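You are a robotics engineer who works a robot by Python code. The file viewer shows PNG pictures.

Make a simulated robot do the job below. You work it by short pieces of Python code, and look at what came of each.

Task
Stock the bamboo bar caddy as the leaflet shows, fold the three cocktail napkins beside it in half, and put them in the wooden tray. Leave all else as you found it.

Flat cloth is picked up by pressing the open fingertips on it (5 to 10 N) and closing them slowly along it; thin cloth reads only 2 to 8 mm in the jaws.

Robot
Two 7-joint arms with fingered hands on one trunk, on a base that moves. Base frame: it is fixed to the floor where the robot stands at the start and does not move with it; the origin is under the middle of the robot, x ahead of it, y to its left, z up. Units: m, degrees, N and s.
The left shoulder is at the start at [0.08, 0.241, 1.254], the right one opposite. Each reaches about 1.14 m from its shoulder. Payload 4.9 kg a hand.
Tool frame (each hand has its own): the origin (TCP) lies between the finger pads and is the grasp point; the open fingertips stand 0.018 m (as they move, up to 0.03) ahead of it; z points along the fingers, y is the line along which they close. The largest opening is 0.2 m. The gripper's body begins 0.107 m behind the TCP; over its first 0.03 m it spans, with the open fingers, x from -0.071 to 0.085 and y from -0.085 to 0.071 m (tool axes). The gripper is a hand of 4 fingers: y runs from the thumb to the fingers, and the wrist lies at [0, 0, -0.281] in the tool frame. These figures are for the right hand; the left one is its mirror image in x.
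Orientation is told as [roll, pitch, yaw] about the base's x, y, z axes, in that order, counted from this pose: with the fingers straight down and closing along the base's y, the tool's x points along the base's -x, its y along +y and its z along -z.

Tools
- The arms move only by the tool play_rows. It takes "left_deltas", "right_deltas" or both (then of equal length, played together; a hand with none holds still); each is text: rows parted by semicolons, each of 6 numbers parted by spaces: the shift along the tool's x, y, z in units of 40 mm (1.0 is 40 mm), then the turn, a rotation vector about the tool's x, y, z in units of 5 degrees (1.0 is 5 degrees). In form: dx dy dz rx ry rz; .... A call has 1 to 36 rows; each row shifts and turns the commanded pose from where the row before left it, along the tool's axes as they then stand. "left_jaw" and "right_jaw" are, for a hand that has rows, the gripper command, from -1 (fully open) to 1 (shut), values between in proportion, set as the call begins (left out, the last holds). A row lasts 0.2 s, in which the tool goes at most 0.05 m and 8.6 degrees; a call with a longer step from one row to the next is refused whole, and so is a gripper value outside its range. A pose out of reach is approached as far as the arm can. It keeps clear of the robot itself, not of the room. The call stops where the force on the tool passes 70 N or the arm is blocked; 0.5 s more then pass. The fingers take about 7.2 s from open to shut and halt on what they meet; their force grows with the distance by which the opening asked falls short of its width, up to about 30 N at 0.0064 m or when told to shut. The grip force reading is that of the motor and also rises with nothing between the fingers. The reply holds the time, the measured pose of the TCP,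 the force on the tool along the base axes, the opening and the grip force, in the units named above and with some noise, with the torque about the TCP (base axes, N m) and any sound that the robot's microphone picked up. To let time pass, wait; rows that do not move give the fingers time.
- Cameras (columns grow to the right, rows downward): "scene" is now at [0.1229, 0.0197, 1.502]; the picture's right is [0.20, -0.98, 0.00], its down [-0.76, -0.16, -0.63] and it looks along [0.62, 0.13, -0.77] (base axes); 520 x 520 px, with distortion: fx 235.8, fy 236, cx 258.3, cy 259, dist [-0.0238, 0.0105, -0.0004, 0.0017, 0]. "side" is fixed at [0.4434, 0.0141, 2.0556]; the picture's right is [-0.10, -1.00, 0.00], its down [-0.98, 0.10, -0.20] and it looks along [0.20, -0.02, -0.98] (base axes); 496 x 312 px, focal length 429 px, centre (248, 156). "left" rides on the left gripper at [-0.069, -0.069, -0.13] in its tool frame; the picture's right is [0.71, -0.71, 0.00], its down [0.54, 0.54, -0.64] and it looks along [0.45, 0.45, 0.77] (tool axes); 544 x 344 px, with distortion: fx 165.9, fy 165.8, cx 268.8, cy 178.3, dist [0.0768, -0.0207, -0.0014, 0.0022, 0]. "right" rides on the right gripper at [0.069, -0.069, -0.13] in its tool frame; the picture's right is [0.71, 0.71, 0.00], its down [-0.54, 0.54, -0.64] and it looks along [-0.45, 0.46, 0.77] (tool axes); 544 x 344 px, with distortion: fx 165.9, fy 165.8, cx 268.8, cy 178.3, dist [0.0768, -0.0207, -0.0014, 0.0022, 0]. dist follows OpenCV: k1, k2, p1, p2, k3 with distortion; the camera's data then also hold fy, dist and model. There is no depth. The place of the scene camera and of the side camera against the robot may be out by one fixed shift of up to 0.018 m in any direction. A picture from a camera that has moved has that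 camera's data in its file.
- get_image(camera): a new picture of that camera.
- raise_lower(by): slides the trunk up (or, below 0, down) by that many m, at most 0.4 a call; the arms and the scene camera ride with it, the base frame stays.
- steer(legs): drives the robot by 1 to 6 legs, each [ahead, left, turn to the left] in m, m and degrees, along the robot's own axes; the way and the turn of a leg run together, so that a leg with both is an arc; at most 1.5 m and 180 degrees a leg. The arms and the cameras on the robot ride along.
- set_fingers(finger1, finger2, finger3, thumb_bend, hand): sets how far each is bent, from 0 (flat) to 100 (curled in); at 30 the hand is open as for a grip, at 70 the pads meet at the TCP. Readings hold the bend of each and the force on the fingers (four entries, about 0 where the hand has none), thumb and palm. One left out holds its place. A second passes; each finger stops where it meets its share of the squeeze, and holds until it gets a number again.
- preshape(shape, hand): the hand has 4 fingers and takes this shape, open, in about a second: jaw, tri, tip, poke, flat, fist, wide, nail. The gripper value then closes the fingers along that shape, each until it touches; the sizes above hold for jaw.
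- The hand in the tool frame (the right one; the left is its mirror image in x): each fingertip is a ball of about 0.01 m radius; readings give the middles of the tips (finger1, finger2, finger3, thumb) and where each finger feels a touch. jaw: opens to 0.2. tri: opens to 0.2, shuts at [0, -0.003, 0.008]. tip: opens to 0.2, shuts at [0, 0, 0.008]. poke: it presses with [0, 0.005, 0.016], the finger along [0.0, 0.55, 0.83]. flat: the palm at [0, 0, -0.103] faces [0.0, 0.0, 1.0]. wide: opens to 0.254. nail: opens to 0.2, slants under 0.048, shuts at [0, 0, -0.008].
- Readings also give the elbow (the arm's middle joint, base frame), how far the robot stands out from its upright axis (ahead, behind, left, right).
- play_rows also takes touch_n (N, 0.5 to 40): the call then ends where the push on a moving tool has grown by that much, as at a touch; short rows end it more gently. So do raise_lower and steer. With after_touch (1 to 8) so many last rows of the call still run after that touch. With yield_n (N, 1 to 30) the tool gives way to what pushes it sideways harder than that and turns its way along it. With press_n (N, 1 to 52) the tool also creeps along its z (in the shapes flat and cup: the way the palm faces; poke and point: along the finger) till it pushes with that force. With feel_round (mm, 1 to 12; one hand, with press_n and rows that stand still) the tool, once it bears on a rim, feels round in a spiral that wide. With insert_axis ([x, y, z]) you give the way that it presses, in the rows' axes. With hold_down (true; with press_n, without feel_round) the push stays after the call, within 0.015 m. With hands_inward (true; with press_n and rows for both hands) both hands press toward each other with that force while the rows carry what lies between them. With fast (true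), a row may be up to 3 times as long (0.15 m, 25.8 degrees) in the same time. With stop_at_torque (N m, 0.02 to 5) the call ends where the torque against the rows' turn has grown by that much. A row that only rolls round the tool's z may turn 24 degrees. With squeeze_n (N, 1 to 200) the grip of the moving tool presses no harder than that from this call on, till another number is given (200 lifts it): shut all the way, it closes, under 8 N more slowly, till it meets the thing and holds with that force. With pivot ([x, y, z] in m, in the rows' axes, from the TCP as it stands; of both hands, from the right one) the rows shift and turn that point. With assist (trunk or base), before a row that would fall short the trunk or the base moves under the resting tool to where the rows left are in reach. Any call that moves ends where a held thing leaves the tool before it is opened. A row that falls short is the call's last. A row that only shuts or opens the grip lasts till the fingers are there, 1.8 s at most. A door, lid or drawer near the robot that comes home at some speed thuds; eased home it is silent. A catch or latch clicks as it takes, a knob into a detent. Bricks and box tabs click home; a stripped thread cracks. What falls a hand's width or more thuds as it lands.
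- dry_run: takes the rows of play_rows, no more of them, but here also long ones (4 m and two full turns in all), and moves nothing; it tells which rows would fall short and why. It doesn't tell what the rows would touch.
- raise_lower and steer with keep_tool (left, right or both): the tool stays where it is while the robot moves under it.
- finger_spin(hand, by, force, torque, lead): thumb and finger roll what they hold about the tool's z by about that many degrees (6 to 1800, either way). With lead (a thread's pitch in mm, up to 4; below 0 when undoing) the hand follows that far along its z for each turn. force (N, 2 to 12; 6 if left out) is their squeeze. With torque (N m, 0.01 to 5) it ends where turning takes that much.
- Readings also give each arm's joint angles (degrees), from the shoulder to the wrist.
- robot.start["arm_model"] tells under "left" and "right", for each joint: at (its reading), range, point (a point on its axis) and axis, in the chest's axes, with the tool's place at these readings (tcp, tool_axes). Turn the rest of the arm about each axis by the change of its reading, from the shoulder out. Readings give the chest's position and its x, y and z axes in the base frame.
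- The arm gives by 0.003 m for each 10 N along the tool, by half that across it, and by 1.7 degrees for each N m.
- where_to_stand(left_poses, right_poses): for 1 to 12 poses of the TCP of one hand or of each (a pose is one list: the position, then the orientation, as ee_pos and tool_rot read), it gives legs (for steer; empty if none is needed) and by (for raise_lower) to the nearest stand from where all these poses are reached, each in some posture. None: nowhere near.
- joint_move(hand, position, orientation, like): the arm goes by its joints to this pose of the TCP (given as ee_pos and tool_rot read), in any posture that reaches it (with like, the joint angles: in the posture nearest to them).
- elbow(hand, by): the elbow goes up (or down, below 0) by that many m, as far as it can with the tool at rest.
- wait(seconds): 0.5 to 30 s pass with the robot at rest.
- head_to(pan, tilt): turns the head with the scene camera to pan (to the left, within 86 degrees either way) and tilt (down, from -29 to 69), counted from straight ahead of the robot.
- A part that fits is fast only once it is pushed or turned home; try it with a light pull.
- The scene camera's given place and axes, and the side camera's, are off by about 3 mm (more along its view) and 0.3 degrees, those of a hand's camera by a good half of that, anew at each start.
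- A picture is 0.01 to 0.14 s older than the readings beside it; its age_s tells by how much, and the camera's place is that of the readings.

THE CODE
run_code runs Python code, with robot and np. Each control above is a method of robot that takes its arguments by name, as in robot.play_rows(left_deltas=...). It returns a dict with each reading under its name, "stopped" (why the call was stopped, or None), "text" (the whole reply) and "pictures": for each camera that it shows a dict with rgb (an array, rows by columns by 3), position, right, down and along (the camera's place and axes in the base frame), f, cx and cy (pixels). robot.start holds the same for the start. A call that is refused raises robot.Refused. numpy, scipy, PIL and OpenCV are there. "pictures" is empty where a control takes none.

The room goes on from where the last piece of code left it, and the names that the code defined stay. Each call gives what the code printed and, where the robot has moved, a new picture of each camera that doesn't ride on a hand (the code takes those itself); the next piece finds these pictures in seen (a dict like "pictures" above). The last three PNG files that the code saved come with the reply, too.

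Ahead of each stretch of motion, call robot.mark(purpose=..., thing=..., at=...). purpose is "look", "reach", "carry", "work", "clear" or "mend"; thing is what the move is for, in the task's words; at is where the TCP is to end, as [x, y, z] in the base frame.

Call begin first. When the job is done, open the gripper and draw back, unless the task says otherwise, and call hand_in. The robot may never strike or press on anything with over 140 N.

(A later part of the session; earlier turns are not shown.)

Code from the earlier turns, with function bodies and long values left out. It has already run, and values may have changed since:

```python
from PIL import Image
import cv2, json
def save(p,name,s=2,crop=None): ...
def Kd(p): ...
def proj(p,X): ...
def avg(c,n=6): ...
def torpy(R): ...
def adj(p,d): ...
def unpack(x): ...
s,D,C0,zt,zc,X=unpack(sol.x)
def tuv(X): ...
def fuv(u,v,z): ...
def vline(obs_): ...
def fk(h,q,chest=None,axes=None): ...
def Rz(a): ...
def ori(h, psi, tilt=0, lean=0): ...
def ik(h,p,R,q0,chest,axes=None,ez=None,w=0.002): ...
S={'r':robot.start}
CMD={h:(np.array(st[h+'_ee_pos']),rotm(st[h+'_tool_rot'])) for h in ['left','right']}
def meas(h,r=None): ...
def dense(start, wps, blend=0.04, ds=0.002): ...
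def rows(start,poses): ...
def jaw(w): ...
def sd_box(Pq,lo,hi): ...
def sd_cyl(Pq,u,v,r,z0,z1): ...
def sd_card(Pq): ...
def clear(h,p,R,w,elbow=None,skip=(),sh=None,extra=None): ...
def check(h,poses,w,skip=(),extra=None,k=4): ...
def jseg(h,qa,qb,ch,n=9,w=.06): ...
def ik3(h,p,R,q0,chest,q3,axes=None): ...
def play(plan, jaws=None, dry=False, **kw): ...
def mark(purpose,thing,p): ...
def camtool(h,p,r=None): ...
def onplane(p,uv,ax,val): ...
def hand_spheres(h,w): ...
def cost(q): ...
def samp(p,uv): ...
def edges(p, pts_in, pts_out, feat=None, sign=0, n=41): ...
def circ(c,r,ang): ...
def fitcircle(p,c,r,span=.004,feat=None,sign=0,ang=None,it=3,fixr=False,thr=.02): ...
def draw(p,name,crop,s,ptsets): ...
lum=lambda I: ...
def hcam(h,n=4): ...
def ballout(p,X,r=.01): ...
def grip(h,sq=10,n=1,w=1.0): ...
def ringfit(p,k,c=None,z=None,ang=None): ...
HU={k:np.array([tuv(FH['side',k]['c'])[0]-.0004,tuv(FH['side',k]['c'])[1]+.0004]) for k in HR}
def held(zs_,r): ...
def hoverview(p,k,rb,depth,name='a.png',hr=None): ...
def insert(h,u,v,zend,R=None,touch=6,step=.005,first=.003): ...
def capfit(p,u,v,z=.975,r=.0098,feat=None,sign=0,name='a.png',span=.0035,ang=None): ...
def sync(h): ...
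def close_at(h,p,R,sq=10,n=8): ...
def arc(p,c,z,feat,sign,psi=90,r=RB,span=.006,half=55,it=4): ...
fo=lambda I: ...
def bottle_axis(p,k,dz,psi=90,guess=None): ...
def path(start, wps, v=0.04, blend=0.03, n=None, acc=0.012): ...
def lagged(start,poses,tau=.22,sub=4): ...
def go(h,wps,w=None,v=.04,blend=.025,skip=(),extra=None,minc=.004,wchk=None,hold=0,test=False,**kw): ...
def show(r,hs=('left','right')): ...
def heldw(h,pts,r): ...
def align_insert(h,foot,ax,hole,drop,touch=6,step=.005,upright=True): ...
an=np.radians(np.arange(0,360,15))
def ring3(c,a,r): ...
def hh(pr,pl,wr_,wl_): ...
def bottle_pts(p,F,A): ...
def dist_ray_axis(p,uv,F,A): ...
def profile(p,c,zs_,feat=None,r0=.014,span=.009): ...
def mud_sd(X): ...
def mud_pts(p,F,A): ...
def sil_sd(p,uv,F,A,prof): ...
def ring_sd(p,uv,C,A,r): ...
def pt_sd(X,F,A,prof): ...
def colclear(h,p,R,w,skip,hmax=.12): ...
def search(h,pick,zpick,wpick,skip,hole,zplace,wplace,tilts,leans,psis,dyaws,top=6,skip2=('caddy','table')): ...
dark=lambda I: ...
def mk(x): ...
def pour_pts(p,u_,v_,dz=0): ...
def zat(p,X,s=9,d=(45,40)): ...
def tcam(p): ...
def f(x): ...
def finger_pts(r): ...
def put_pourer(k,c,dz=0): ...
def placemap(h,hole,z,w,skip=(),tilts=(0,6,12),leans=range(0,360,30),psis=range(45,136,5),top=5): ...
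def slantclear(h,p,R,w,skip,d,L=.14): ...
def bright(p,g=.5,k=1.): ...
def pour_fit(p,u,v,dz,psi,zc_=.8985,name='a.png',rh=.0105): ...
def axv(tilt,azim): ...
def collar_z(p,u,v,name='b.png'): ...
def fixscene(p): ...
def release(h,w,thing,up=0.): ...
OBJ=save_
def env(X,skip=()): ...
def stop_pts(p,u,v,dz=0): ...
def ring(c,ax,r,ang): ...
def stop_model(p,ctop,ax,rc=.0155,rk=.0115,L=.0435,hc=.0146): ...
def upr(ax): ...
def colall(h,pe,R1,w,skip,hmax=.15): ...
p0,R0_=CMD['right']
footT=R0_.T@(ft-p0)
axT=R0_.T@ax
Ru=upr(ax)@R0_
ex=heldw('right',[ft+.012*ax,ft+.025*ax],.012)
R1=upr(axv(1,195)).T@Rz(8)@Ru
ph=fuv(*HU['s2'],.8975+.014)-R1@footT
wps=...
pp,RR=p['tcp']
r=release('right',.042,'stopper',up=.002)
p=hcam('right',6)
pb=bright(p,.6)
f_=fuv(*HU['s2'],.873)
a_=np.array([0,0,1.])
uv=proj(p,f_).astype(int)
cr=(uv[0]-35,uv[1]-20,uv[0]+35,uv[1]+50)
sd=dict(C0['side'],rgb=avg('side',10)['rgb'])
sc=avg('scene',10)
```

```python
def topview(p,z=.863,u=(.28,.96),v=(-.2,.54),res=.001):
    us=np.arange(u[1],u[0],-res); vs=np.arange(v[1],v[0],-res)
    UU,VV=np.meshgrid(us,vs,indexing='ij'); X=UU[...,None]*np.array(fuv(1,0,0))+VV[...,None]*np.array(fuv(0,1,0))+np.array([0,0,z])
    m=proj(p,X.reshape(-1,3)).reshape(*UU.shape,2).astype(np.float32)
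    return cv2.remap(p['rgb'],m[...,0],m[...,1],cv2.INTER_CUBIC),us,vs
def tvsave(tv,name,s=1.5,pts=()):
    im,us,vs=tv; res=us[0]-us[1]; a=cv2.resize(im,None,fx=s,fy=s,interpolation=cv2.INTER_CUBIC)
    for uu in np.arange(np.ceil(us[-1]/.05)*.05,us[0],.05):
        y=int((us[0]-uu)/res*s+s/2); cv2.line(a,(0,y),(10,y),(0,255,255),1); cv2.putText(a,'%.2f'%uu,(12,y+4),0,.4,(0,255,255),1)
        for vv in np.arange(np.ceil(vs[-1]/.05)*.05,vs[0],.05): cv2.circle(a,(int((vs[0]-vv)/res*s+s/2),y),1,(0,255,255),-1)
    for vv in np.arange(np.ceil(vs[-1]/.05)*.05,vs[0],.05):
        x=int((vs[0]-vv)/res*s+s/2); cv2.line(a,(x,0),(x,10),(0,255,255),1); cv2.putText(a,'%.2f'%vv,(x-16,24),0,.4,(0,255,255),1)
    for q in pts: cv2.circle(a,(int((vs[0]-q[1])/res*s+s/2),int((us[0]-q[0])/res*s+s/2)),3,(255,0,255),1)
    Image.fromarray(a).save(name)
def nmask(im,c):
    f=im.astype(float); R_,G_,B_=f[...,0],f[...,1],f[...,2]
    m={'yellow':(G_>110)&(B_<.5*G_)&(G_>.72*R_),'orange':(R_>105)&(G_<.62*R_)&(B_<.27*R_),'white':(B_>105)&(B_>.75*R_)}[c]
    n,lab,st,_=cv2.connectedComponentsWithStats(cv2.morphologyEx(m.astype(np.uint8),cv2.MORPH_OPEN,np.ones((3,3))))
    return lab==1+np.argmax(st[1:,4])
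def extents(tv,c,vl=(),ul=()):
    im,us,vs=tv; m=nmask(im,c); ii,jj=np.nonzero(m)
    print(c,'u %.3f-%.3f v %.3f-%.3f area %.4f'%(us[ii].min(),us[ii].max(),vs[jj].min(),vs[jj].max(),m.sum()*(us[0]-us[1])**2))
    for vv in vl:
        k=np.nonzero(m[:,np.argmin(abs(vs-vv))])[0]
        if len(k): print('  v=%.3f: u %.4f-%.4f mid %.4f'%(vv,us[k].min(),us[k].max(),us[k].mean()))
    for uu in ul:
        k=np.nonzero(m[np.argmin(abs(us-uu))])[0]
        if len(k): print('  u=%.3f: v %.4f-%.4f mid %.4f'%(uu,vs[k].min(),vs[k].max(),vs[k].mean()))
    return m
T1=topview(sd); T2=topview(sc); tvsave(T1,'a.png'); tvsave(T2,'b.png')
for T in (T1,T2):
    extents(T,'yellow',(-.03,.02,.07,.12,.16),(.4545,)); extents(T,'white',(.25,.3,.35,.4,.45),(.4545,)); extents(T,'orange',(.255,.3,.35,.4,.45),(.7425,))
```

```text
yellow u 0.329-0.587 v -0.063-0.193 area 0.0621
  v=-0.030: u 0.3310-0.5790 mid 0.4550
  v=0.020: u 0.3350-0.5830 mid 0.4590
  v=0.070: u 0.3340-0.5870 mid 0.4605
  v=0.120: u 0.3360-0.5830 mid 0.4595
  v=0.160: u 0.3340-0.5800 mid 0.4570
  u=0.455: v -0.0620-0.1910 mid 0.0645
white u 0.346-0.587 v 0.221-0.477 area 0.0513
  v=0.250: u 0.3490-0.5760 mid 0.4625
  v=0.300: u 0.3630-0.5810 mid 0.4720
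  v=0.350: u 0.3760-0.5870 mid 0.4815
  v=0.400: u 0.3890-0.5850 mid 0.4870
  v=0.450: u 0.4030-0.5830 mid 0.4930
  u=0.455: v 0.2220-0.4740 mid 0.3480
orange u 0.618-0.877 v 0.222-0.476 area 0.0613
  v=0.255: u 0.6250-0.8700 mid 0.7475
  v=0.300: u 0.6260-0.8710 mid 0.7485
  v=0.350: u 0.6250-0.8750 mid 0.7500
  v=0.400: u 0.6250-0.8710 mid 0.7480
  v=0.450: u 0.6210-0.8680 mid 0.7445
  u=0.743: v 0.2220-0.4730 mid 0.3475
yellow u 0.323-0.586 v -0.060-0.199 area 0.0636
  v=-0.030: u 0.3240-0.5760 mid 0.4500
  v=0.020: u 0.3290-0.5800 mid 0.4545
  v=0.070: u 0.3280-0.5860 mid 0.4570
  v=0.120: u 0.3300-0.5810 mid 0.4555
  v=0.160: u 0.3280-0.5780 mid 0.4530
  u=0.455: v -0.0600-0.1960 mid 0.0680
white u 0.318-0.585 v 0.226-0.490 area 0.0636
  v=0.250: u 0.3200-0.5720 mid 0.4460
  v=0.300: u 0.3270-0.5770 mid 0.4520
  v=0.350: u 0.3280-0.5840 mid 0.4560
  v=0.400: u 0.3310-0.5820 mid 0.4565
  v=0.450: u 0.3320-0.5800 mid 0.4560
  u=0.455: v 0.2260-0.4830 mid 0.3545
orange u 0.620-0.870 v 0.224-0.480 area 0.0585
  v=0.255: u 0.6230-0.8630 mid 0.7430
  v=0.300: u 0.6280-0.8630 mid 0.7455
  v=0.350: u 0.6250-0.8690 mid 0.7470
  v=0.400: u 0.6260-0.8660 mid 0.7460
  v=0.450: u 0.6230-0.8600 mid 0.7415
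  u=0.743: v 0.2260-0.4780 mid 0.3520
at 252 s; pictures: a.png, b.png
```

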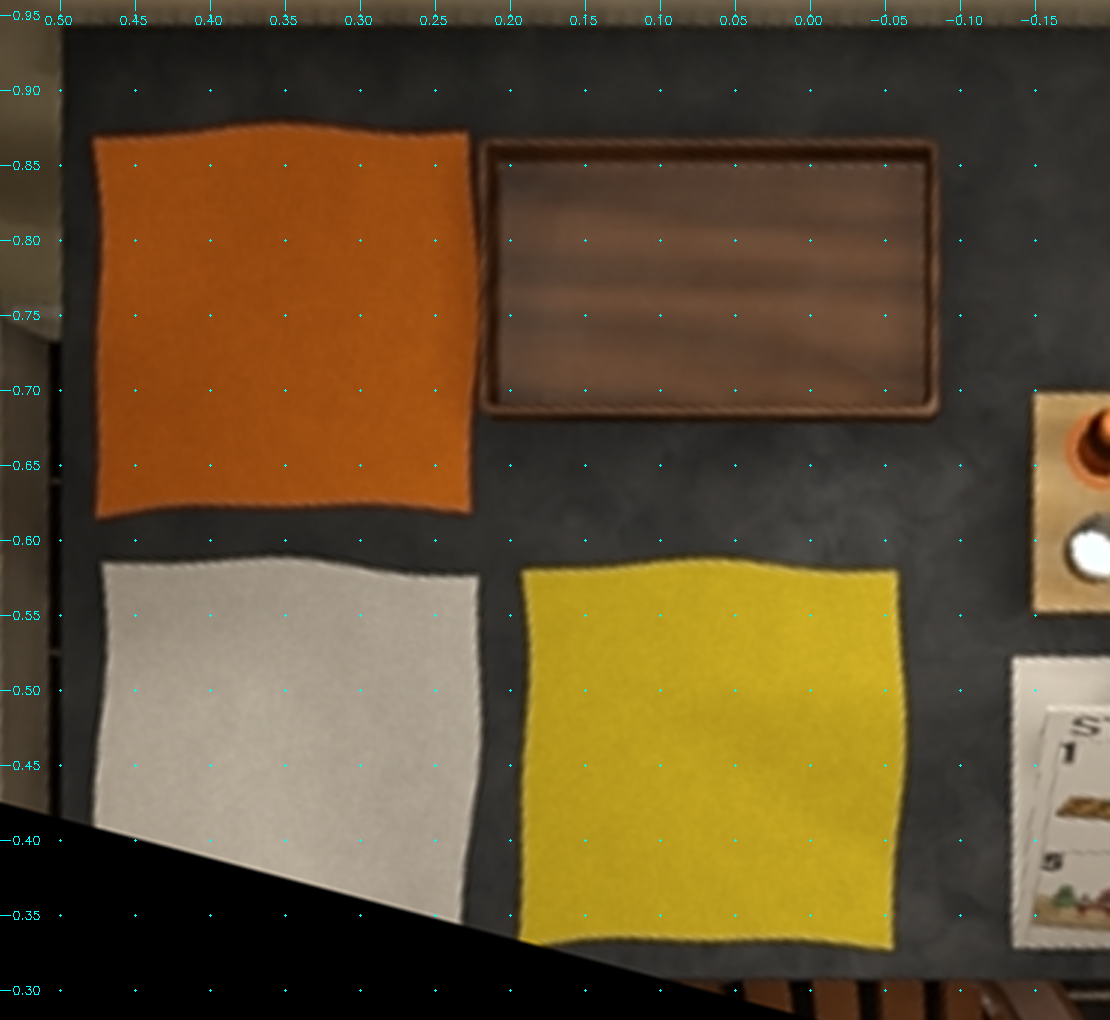

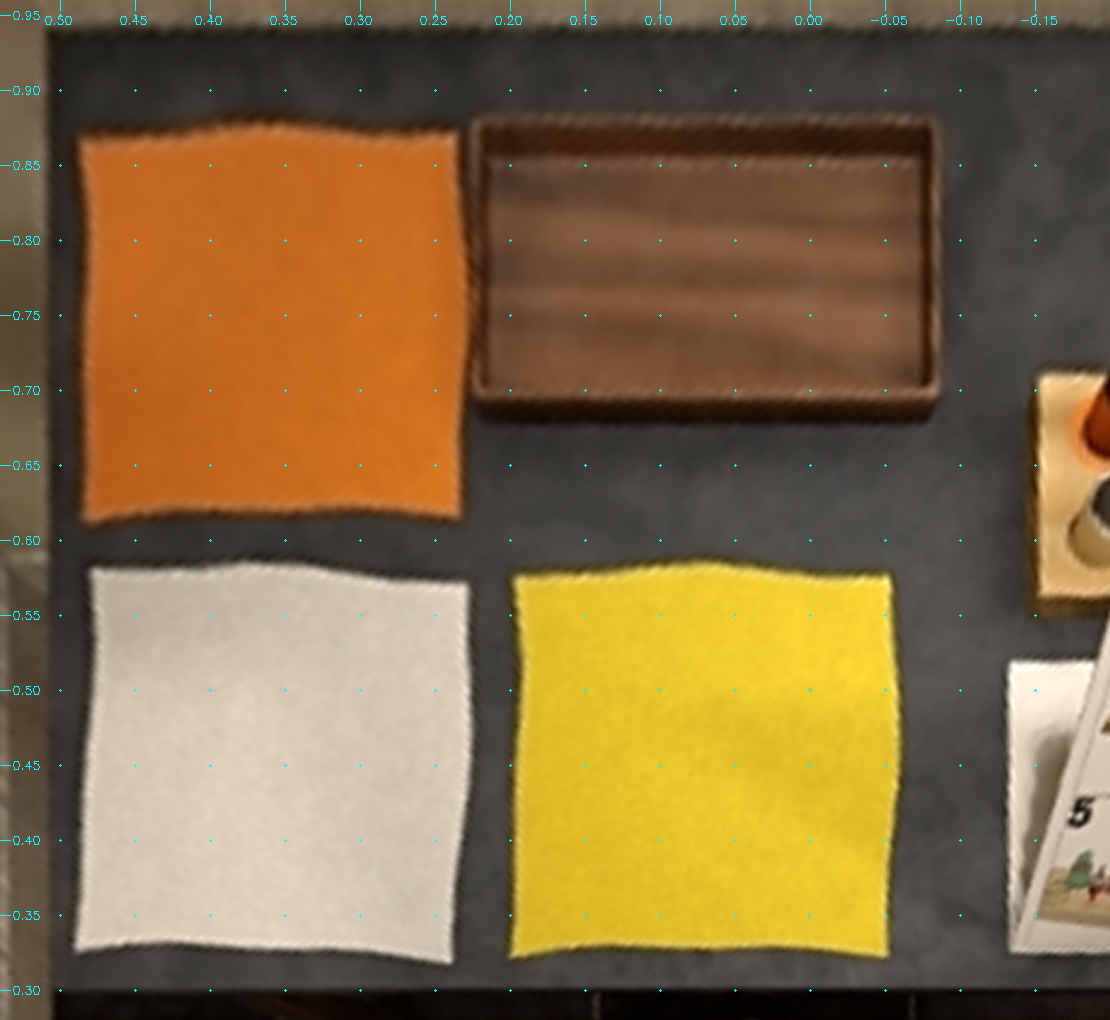

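```python
HS=('left','right'); ZN=.8645   # cloth top
def lowmid(R,w):
    # middle of the two lowest fingertips in the tool frame
    r=w/2+.01; t=np.array([[r,0,.008],[0,r,.008],[-r,0,.008],[0,-r,.008]]); k=np.argsort(t@R[2])[:2]; return t[k].mean(0)
def ppose(h,u,v,z,R,w): return (fuv(u,v,z)-R@lowmid(R,w),R)
def armpred(h,poses,step=3):
    r=S['r']; q=np.array(r[h+'_joint angles']); out=[]; dmin={}
    for p,R in poses[::step]+[poses[-1]]:
        q,e,pts=ik(h,p,R,q,r['chest position'],r['chest axes']); out.append(q)
        for k,v in clear(h,p,R,.04,elbow=pts[3],sh=pts[1],skip=['table']).items(): dmin[k]=min(dmin.get(k,9),v)
    return q.round(0),tuv(pts[3]).round(3),[(a,round(b*1e3)) for a,b in sorted(dmin.items(),key=lambda x:x[1])[:3]]
def check2(plan,w=None,skip=(),arms=True):
    lg={h:lagged(CMD[h],plan[h]) for h in plan}; W={}; ok=9
    for h in plan:
        w0=S['r'][h+'_gripper_width']; w1=(w or {}).get(h,w0); n=len(lg[h]); t=np.arange(n)/6*.2
        W[h]=w0+np.sign(w1-w0)*np.minimum(abs(w1-w0),.0278*t); out={}
        for (p,R),ww in list(zip(lg[h],W[h]))[::2]:
            for k,v in clear(h,p,R,ww,skip=skip).items(): out[k]=min(out.get(k,9),v)
        c=[(a,round(b*1e3)) for a,b in sorted(out.items(),key=lambda x:x[1])[:4]]; ok=min(ok,c[0][1]*1e-3)
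        print(h,len(plan[h]),'rows',c,armpred(h,plan[h]) if arms else '')
    if len(plan)==2:
        d=min(hh(lg['right'][i],lg['left'][i],W['right'][i],W['left'][i]) for i in range(0,len(lg['left']),3)); print('hand-hand',round(d*1e3)); ok=min(ok,d)
    t=robot.dry_run(**{h+'_deltas':rows(CMD[h],plan[h][:36]) for h in plan})['text']; print(t.split('\n')[0][:400])
    return ok,t.startswith('every row')
def plan2(wps,blend=.025,v=.04):
    for h in wps: sync(h)
    n=max(len(path(CMD[h],wps[h],v=v,blend=blend)) for h in wps)
    return {h:path(CMD[h],wps[h],v=v,blend=blend,n=n) for h in wps}
W0=.075
RY={h:ori(h,180,13,90) for h in HS}
PY={'right':(.4555,-.030),'left':(.457,.160)}
HY={h:ppose(h,*PY[h],ZN+.01+.03,RY[h],W0) for h in HS}
sync('right'); sync('left'); pa,Ra=CMD['right']; pl,Rl=CMD['left']
wps={'right':[(pa+[0,0,.05],Ra,.022),(pa+[0,0,.145],Ra,.035),(fuv(.615,-.33,1.10),ori('right',225,6,150),.045),(fuv(.585,-.07,1.07),RY['right'],.045),(HY['right'][0]+fuv(.015,.008,.07),RY['right'],.03),(HY['right'][0],RY['right'],.014)],
     'left':[(HY['left'][0]+fuv(.03,.07,.11),RY['left'],.04),(HY['left'][0]+fuv(0,.008,.04),RY['left'],.025),(HY['left'][0],RY['left'],.014)]}
PL=plan2(wps); print(check2(PL,{h:W0 for h in HS},skip=['table','caddy']))
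for h in HS: print(h,tuv(HY[h][0]))
```

```text
right 29 rows [('stopB', 4), ('mud', 9), ('stopA', 10), ('card', 12)] (array([  43.,   73., -131.,  128.,   54.,  -84.,   68.]), array([ 0.581, -0.361,  1.35 ]), [('stopB', 5), ('card', 11), ('mud', 13)])
left 29 rows [('tray', 162), ('card', 208), ('easel', 225), ('wall', 226)] (array([  44.,   58., -118.,  119.,   54.,  -72.,   25.]), array([0.294, 0.568, 1.259]), [('lwall', 167), ('tray', 167), ('card', 213)])
hand-hand 52
every row is in reach
(0.004, True)
left [0.457  0.1291 0.9199]
right [ 0.4555 -0.0609  0.9199]
at 252 s; pictures: scene, side
```

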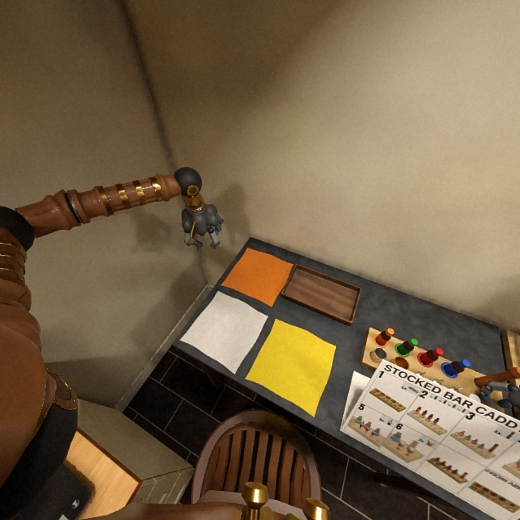

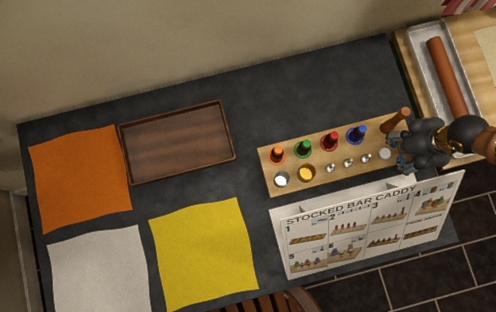

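```python
g=ppose('right',*PY['right'],ZN+.01,RY['right'],W0)
print(check('right',PL['right'][-10:]+[g],W0,['table']))
print(armpred('right',PL['right'][::3]+[g],1))
r=S['r']; q=np.array([43.,73,-131,128,54,-84,68])
for ez in (1.25,1.3,1.35,1.4):
    q_,e,pts=ik('right',g[0],g[1],q,r['chest position'],r['chest axes'],ez=ez); c=clear('right',g[0],g[1],W0,elbow=pts[3],sh=pts[1]); print(ez,q_.round(0),tuv(pts[3]).round(3),round(c['card']*1e3))
```

```text
[('card', 18), ('easel', 36), ('caddy', 58), ('steel', 79)]
(array([  42.,   71., -134.,  124.,   52.,  -82.,   67.]), array([ 0.576, -0.356,  1.334]), [('stopB', 5), ('card', 11), ('mud', 13)])
1.25 [  54.   58. -129.  124.   45.  -95.   55.] [ 0.501 -0.401  1.251] 2
1.3 [  47.   66. -131.  124.   49.  -87.   62.] [ 0.549 -0.378  1.301] 19
1.35 [  40.   73. -135.  124.   53.  -79.   69.] [ 0.588 -0.344  1.35 ] 21
1.4 [  32.   80. -139.  124.   56.  -70.   75.] [ 0.618 -0.298  1.399] 21
at 252 s; pictures: none, as the robot has not moved
```

```python
mark('reach','yellow cocktail napkin',g[0])
r=play(PL,{h:jaw(W0) for h in HS}); show(r)
pr=hcam('right',4); plf=hcam('left',4)
Image.fromarray(np.vstack([plf['rgb'],pr['rgb']])).resize((1088,1376),Image.LANCZOS).save('a.png')
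for h,p in (('left',plf),('right',pr)):
    print(h,tuv(p['tcp'][0]+p['tips']@p['tcp'][1].T))
tvsave(topview(pr,u=(.28,.7),v=(-.15,.25)),'b.png',2); tvsave(topview(plf,u=(.28,.7),v=(-.1,.3)),'c.png',2)
```

```text
t 259.3 stopped: 
left uvz [0.4569 0.1312 0.919 ] err [-0.4  2.1 -0.9] [ 0.1  0.1 -0. ] F [-0.2, 1.3, 2.7] w 0.0742 ff [0.0, 0.1, 0.1, 0.0, 0.0, 0.0]
   q [43.8, 58.5, -118.4, 120.2, 52.9, -72.7, 25.6] elbow [0.292 0.571 1.257]
right uvz [ 0.4549 -0.0603  0.9202] err [-0.7  0.6  0.3] [-0.1  0.2  0. ] F [1.8, 0.6, 4.5] w 0.0744 ff [0.0, 0.1, 0.1, 0.1, 0.0, 0.0]
   q [41.5, 74.4, -132.4, 128.7, 54.5, -81.9, 69.5] elbow [ 0.588 -0.354  1.361]
left [[0.4239 0.0968 0.919 ]
 [0.4898 0.0968 0.9185]
 [0.4906 0.1616 0.9034]
 [0.423  0.1613 0.9044]]
right [[ 0.4209 -0.0282  0.9053]
 [ 0.488  -0.029   0.9044]
 [ 0.4887 -0.0948  0.9199]
 [ 0.4219 -0.0945  0.9195]]
at 259 s; pictures: scene, side, a.png, b.png, c.png
```

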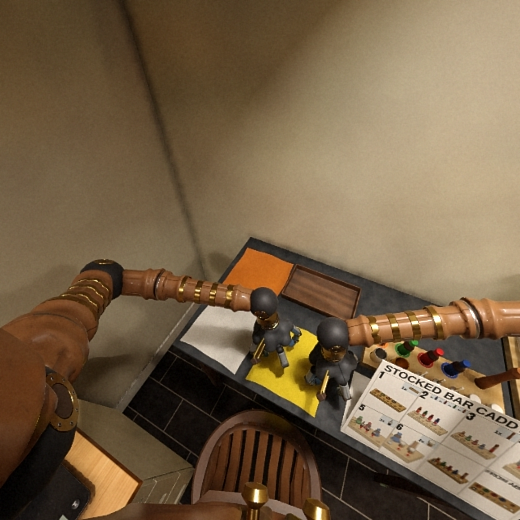

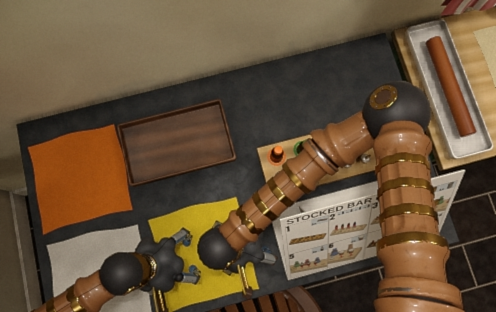

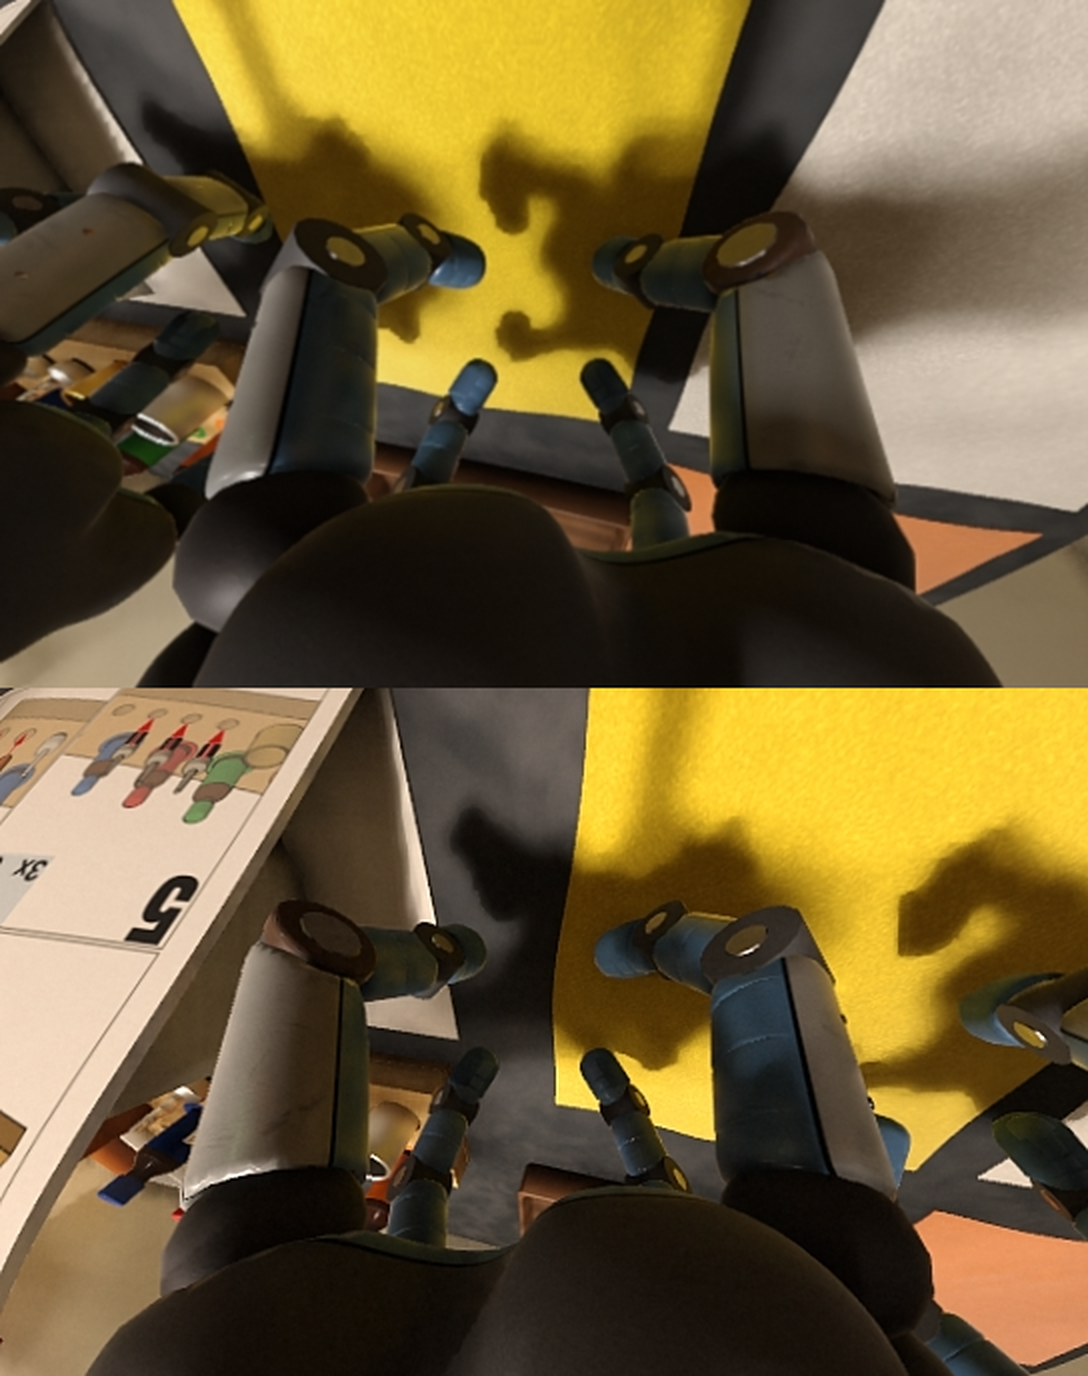

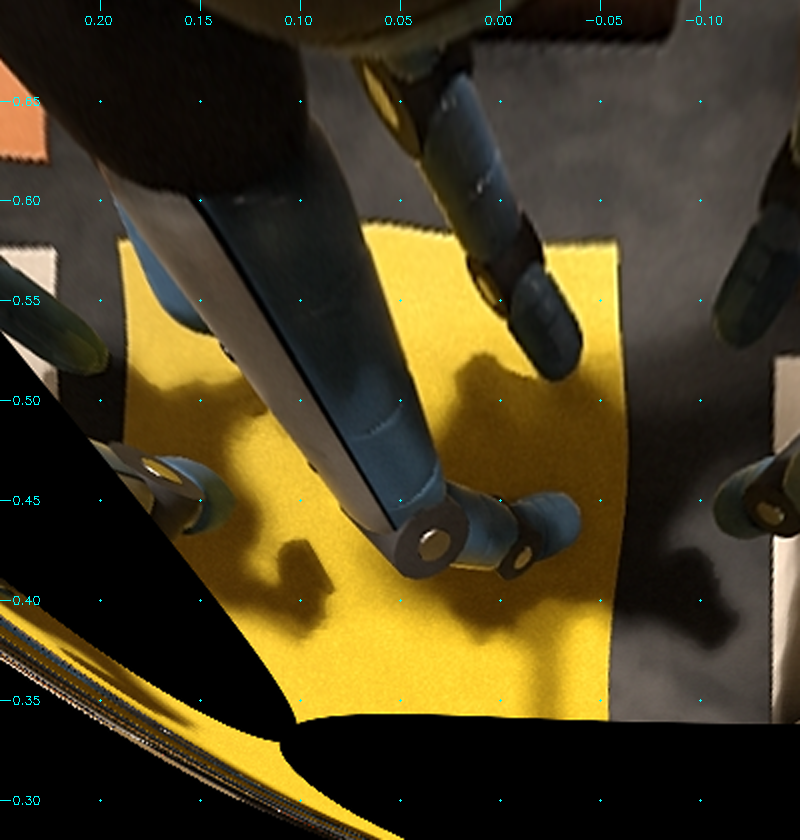

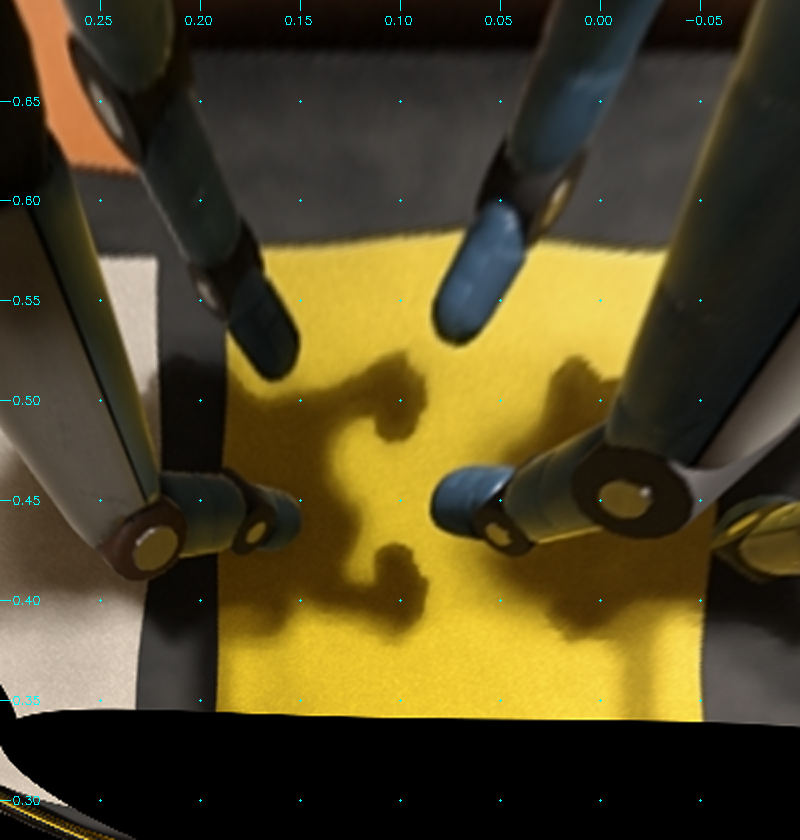

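```python
PY={'right':(.4555,-.029),'left':(.455,.160)}
def down2(P,R,w,z):
    wps={h:[ppose(h,*P[h],z,R[h],w)+(.012,)] for h in HS}; pl_=plan2(wps); r=play(pl_); return r
def press2(n=4,f=9):
    for h in HS: sync(h)
    r=play({h:[CMD[h]]*n for h in HS},press_n=f); return r
def tipsw(h): p,R=meas(h); return tuv(p+np.array(S['r'][h+'_fingertips'])@R.T)
r=down2(PY,RY,W0,ZN+.01+.002); show(r)
r=press2(5,9); show(r)
for h in HS: print(tipsw(h))
```

```text
t 260.3 stopped: 
left uvz [0.4544 0.1294 0.8919] err [-0.6  0.3  0. ] [ 0.1  0.1 -0. ] F [1.0, -1.9, -0.2] w 0.0742 ff [0.0, 0.0, 0.1, 0.0, 0.0, 0.1]
   q [43.9, 56.8, -120.4, 117.6, 51.0, -70.7, 24.6] elbow [0.287 0.565 1.246]
right uvz [ 0.4551 -0.0605  0.8926] err [-0.3 -0.6  0.7] [-0.1  0.2  0. ] F [2.2, -0.7, 3.6] w 0.0744 ff [0.1, 0.0, 0.0, 0.0, 0.0, 0.0]
   q [41.3, 72.3, -134.3, 125.6, 52.4, -80.4, 68.7] elbow [ 0.582 -0.351  1.344]
t 261.5 stopped: 
left uvz [0.4543 0.1277 0.8865] err [0. 0. 0.] [0. 0. 0.] F [-2.0, 0.6, 7.8] w 0.075 ff [0.1, 0.1, 2.1, 0.1, 6.4, 0.1]
   q [43.1, 56.4, -120.4, 116.7, 50.7, -71.0, 24.8] elbow [0.29  0.56  1.243]
right uvz [ 0.4556 -0.0604  0.8872] err [0. 0. 0.] [0. 0. 0.] F [2.4, -0.7, 8.2] w 0.0746 ff [1.7, 2.5, 0.0, 0.0, 0.0, 0.1]
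   q [41.4, 71.9, -134.7, 124.9, 51.9, -79.9, 68.4] elbow [ 0.581 -0.351  1.342]
[[0.4212 0.0934 0.8863]
 [0.4871 0.0932 0.8856]
 [0.488  0.1582 0.8711]
 [0.4204 0.1579 0.8723]]
[[ 0.4233 -0.0302  0.8719]
 [ 0.4887 -0.0291  0.8715]
 [ 0.4894 -0.0949  0.8869]
 [ 0.4226 -0.0947  0.8865]]
at 262 s; pictures: scene, side
```

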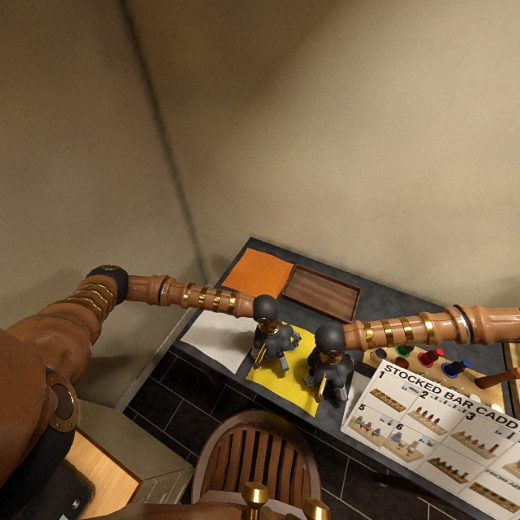

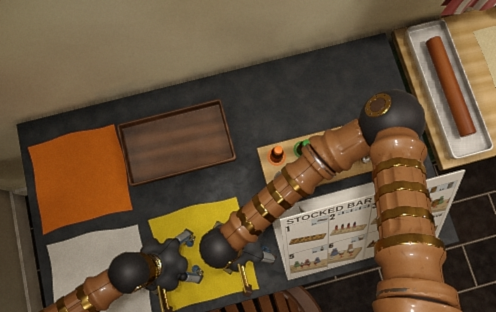

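```python
def gather2(dz=None,sq=12,f=11,w1=.008,hold=3):
    pl_={}
    for h in HS:
        sync(h); p,R=CMD[h]; w0=S['r'][h+'_gripper_width']; m=p+R@lowmid(R,w0); n=int(np.ceil((w0-w1)/.0278/.2)); pl_[h]=(m,R,w0,n)
    n=max(x[3] for x in pl_.values()); plan={}
    for h,(m,R,w0,_) in pl_.items():
        d=(dz or {}).get(h,0)
        plan[h]=[(m-[0,0,d*min(1,(i+1)/2)]-R@lowmid(R,max(w1,w0-.0278*.2*(i+1))),R) for i in range(n+hold)]
    return play(plan,{h:1. for h in HS},press_n=f,squeeze_n=sq)
def look2(name='a.png',crop=(152,70,392,260),s=2.5,g=.8):
    ps=[bright(hcam(h,3),g) for h in HS]; x0,y0,x1,y1=crop
    im=Image.fromarray(np.hstack([p['rgb'][y0:y1,x0:x1] for p in ps])); im.resize((int(im.width*s),int(im.height*s)),Image.LANCZOS).save(name); return ps
mark('work','yellow cocktail napkin',fuv(.455,-.038,.882))
r=gather2({'right':.0008}); show(r)
for h in HS: print(tipsw(h),r[h+'_fingertips'])
ps=look2(); sc=avg('scene',4); save(sc,'b.png',5,(220,300,370,430))
```

```text
t 265.2 stopped: 
left uvz [0.4552 0.1512 0.8835] err [0. 0. 0.] [0. 0. 0.] F [-1.3, 3.8, 11.5] w 0.0 ff [0.0, 0.0, 0.0, 0.0, 0.0, 0.0]
   q [46.3, 57.7, -121.8, 116.9, 51.4, -69.0, 22.3] elbow [0.276 0.577 1.251]
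right uvz [ 0.4561 -0.0364  0.8855] err [0. 0. 0.] [0. 0. 0.] F [0.8, 0.6, 14.0] w 0.0 ff [0.0, 35.4, 0.0, 0.1, 0.0, 0.0]
   q [38.8, 70.2, -132.6, 123.1, 52.8, -81.3, 68.9] elbow [ 0.584 -0.331  1.331]
[[0.4486 0.1446 0.873 ]
 [0.4608 0.1393 0.8726]
 [0.4601 0.154  0.8713]
 [0.4448 0.158  0.871 ]] [[-0.0076, -0.0018, 0.0117], [-0.0025, 0.0104, 0.0133], [0.0073, -0.0004, 0.0113], [-0.0007, -0.0141, 0.0106]]
[[ 0.4474 -0.0319  0.8734]
 [ 0.4614 -0.0336  0.8724]
 [ 0.4642 -0.0478  0.8742]
 [ 0.4502 -0.045   0.8752]] [[0.0112, -0.0012, 0.0108], [0.0003, 0.0077, 0.0122], [-0.0118, -0.0004, 0.0136], [-0.0001, -0.0085, 0.0119]]
at 265 s; pictures: scene, side, a.png, b.png
```

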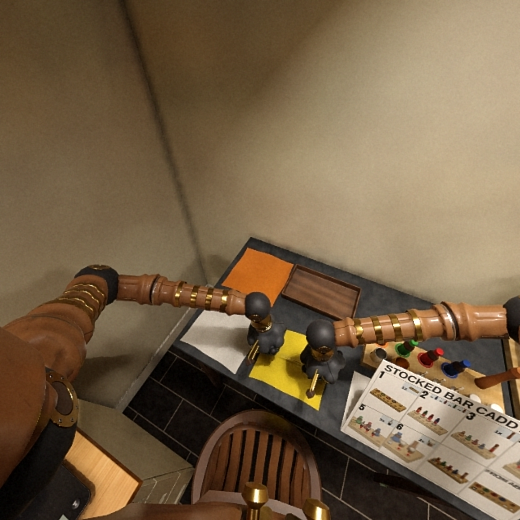

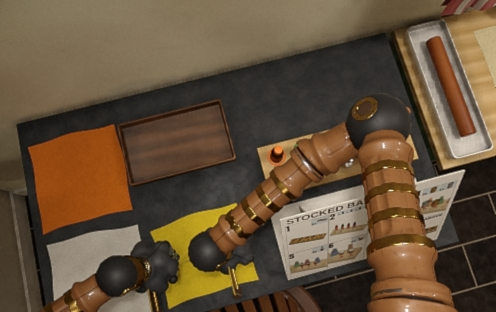

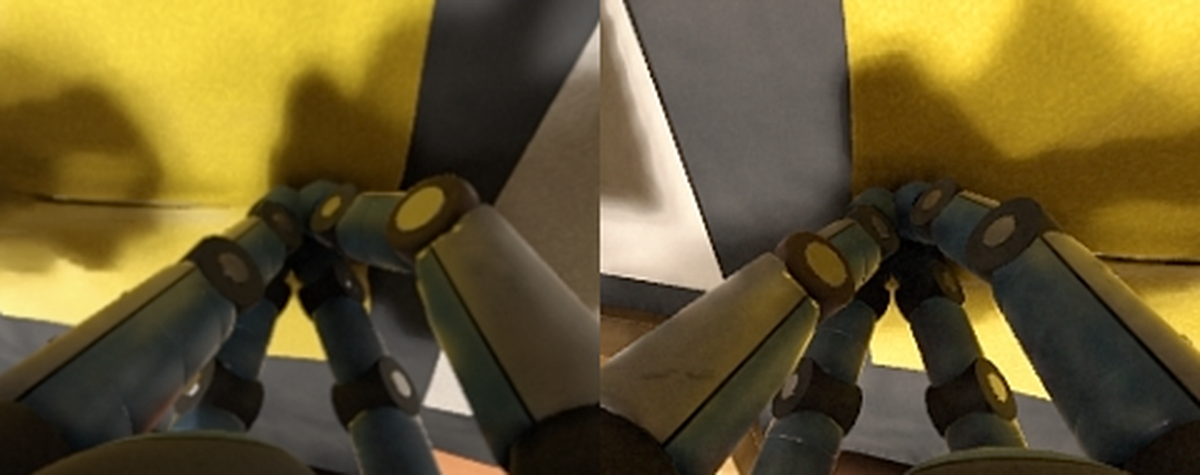

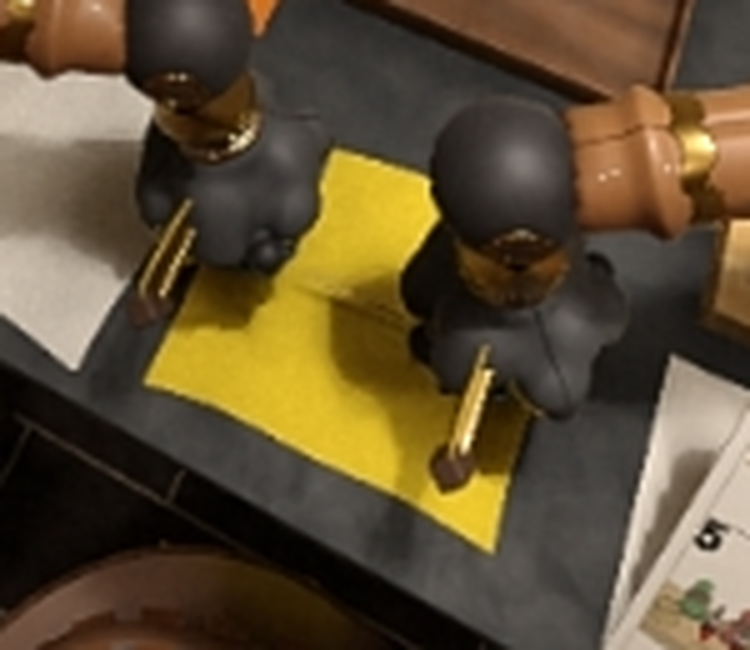

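```python
print(r['text'])
sd=dict(C0['side'],rgb=avg('side',6)['rgb']); T1=topview(sd,u=(.28,.66),v=(-.15,.28)); T2=topview(sc,u=(.28,.66),v=(-.15,.28))
tvsave((np.hstack([T1[0],T2[0]]),T1[1],T1[2]),'a.png',1.6)
ps=look2('b.png',(222,115,322,205),7,.5)
Image.fromarray(np.vstack([p['rgb'] for p in ps])).resize((1088,1376),Image.LANCZOS).save('c.png')
```

```text
time_s: 265.2
left_ee_pos: [0.4248, 0.2228, 0.8835]
left_tool_rot: [9.3, -9.1, -126.4]
left_wrist_force: [-1.3, 3.8, 11.5]
left_mean force: [-4.27, 3.91, 14.01]
left_moment: [-0.62, -0.82, 0.11]
left_gripper_width: 0.0
left_grasp_force: 11.2
left_shape: jaw
left_bend: [67.0, 65.0, 69.0, 69.0]
left_finger forces: [0.0, 0.0, 0.0, 0.0, 0.0, 0.0]
left_fingertips: [[-0.0076, -0.0018, 0.0117], [-0.0025, 0.0104, 0.0133], [0.0073, -0.0004, 0.0113], [-0.0007, -0.0141, 0.0106]]
left_joint angles: [46.3, 57.7, -121.8, 116.9, 51.4, -69.0, 22.3]
left_elbow: [0.179, 0.614, 1.251]
right_ee_pos: [0.456, 0.0378, 0.8855]
right_tool_rot: [-8.9, -9.1, -35.0]
right_wrist_force: [0.8, 0.6, 14.0]
right_mean force: [1.35, -0.44, 16.82]
right_moment: [0.54, 0.02, 0.2]
right_gripper_width: 0.0
right_grasp_force: 12.5
right_shape: jaw
right_bend: [68.0, 68.0, 65.0, 70.0]
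right_finger forces: [0.0, 35.4, 0.0, 0.1, 0.0, 0.0]
right_fingertips: [[0.0112, -0.0012, 0.0108], [0.0003, 0.0077, 0.0122], [-0.0118, -0.0004, 0.0136], [-0.0001, -0.0085, 0.0119]]
right_touch: [-, [0.0017, 0.006, 0.0158], -, -]
right_joint angles: [38.8, 70.2, -132.6, 123.1, 52.8, -81.3, 68.9]
right_elbow: [0.63, -0.232, 1.331]
left joints allow a turn about the tool's z of: [230.0, -190.0]
right joints allow a turn about the tool's z of: [150.0, -250.0]
trunk travel left (down, up): [-0.527, 0.313]
robot x, y, heading: [0.0548, 0.027, 24.4]
stands out: [0.51, 0.3, 0.56, 0.56]
chest position: [0.0553, 0.03, 1.508]
chest axes: [[0.9107, 0.4131, -0.003], [-0.4131, 0.9107, -0.0004], [0.0026, 0.0016, 1.0]]
head pan, tilt: [11.8, 50.4]
at 265 s; pictures: a.png, b.png, c.png
```

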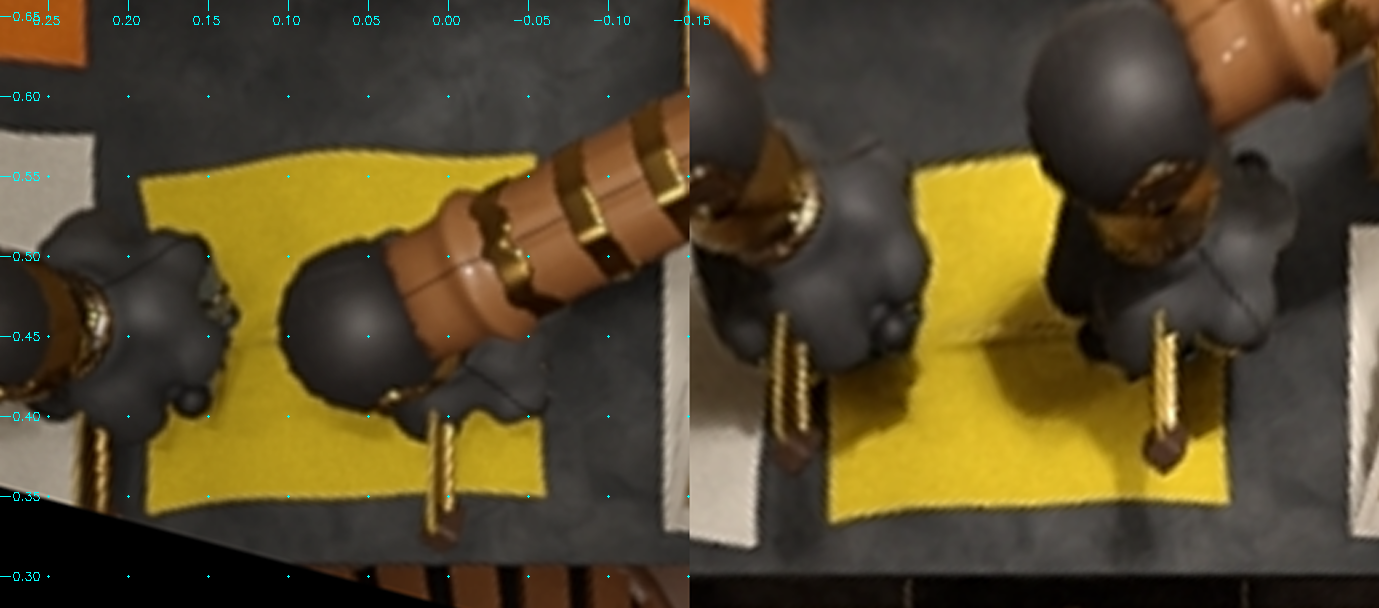

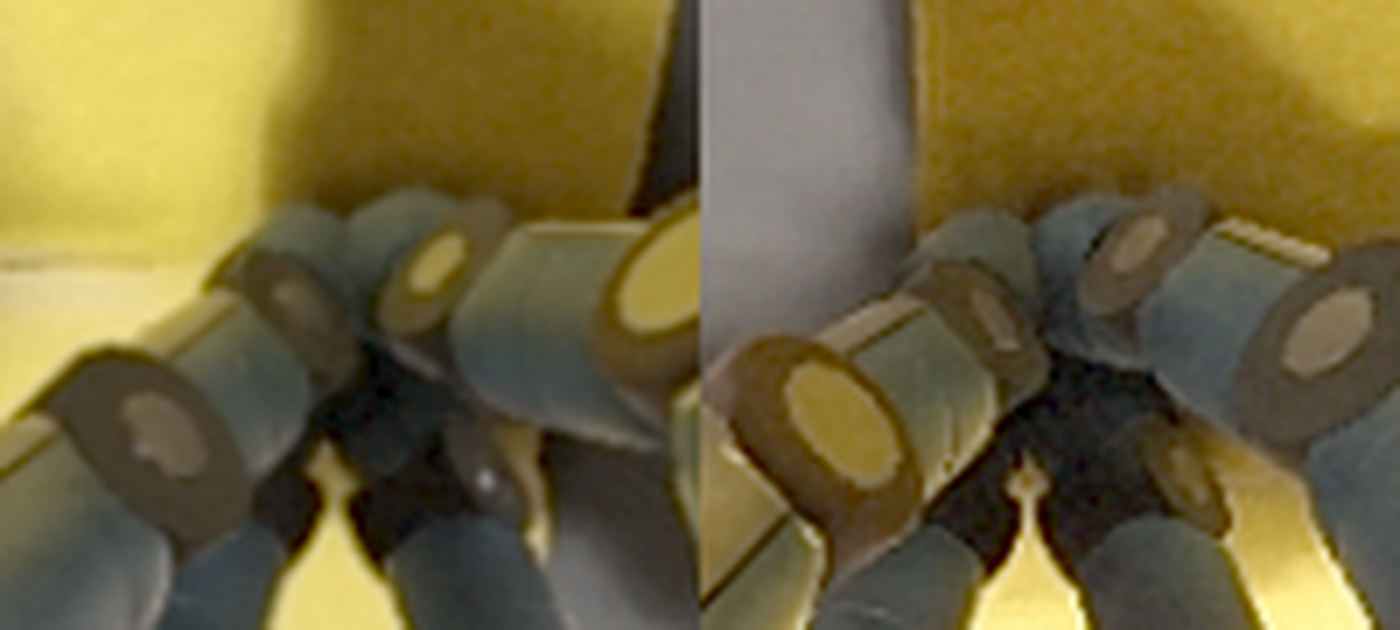

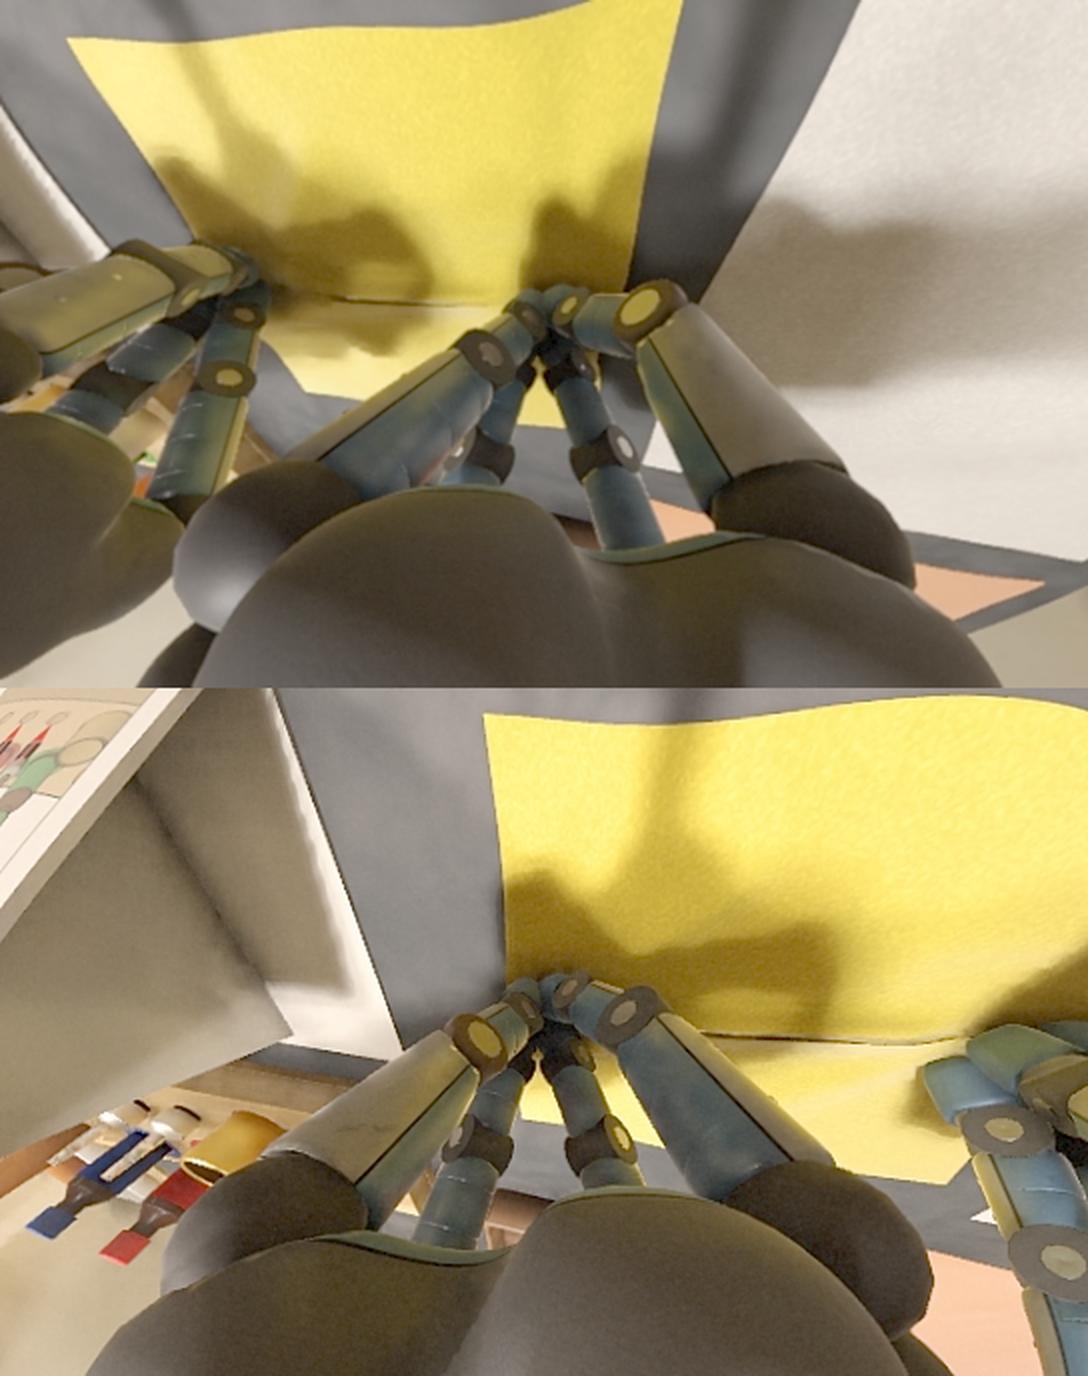

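```python
for h in HS: sync(h)
mark('work','yellow cocktail napkin',CMD['right'][0]+[0,0,.03])
r=play({h:[(CMD[h][0]+[0,0,d],CMD[h][1]) for d in (.004,.010,.018,.026,.032,.035)] for h in HS}); show(r)
for h in HS: print(r[h+'_fingertips'])
ps=look2('a.png',(122,60,422,260),2.2,.7); sc=avg('scene',4); save(sc,'b.png',5,(220,300,370,430))
```

```text
t 267.8 stopped: 
left uvz [0.4547 0.1507 0.9145] err [-0.4 -0.6 -4. ] [0.1 0.  0. ] F [0.6, 1.7, 1.0] w 0.0016 ff [0.1, 0.0, 0.1, 0.0, 0.1, 0.0]
   q [46.5, 59.1, -119.7, 120.4, 53.1, -71.7, 23.6] elbow [0.279 0.584 1.261]
right uvz [ 0.4554 -0.0382  0.9158] err [-0.4 -1.9 -4.7] [ 0.3 -0.1  0. ] F [1.9, -1.0, 0.5] w 0.0 ff [0.1, 0.1, 0.1, 0.0, 0.0, 0.0]
   q [39.4, 72.0, -130.4, 126.6, 55.0, -83.8, 69.5] elbow [ 0.588 -0.337  1.345]
[[-0.0088, 0.0003, 0.0086], [0.0, 0.0123, 0.0113], [0.0088, -0.0001, 0.0088], [0.0005, -0.0146, 0.0082]]
[[0.0112, -0.0002, 0.0105], [-0.0002, 0.01, 0.0094], [-0.0116, 0.0002, 0.0111], [-0.0005, -0.0101, 0.011]]
at 268 s; pictures: scene, side, a.png, b.png
```

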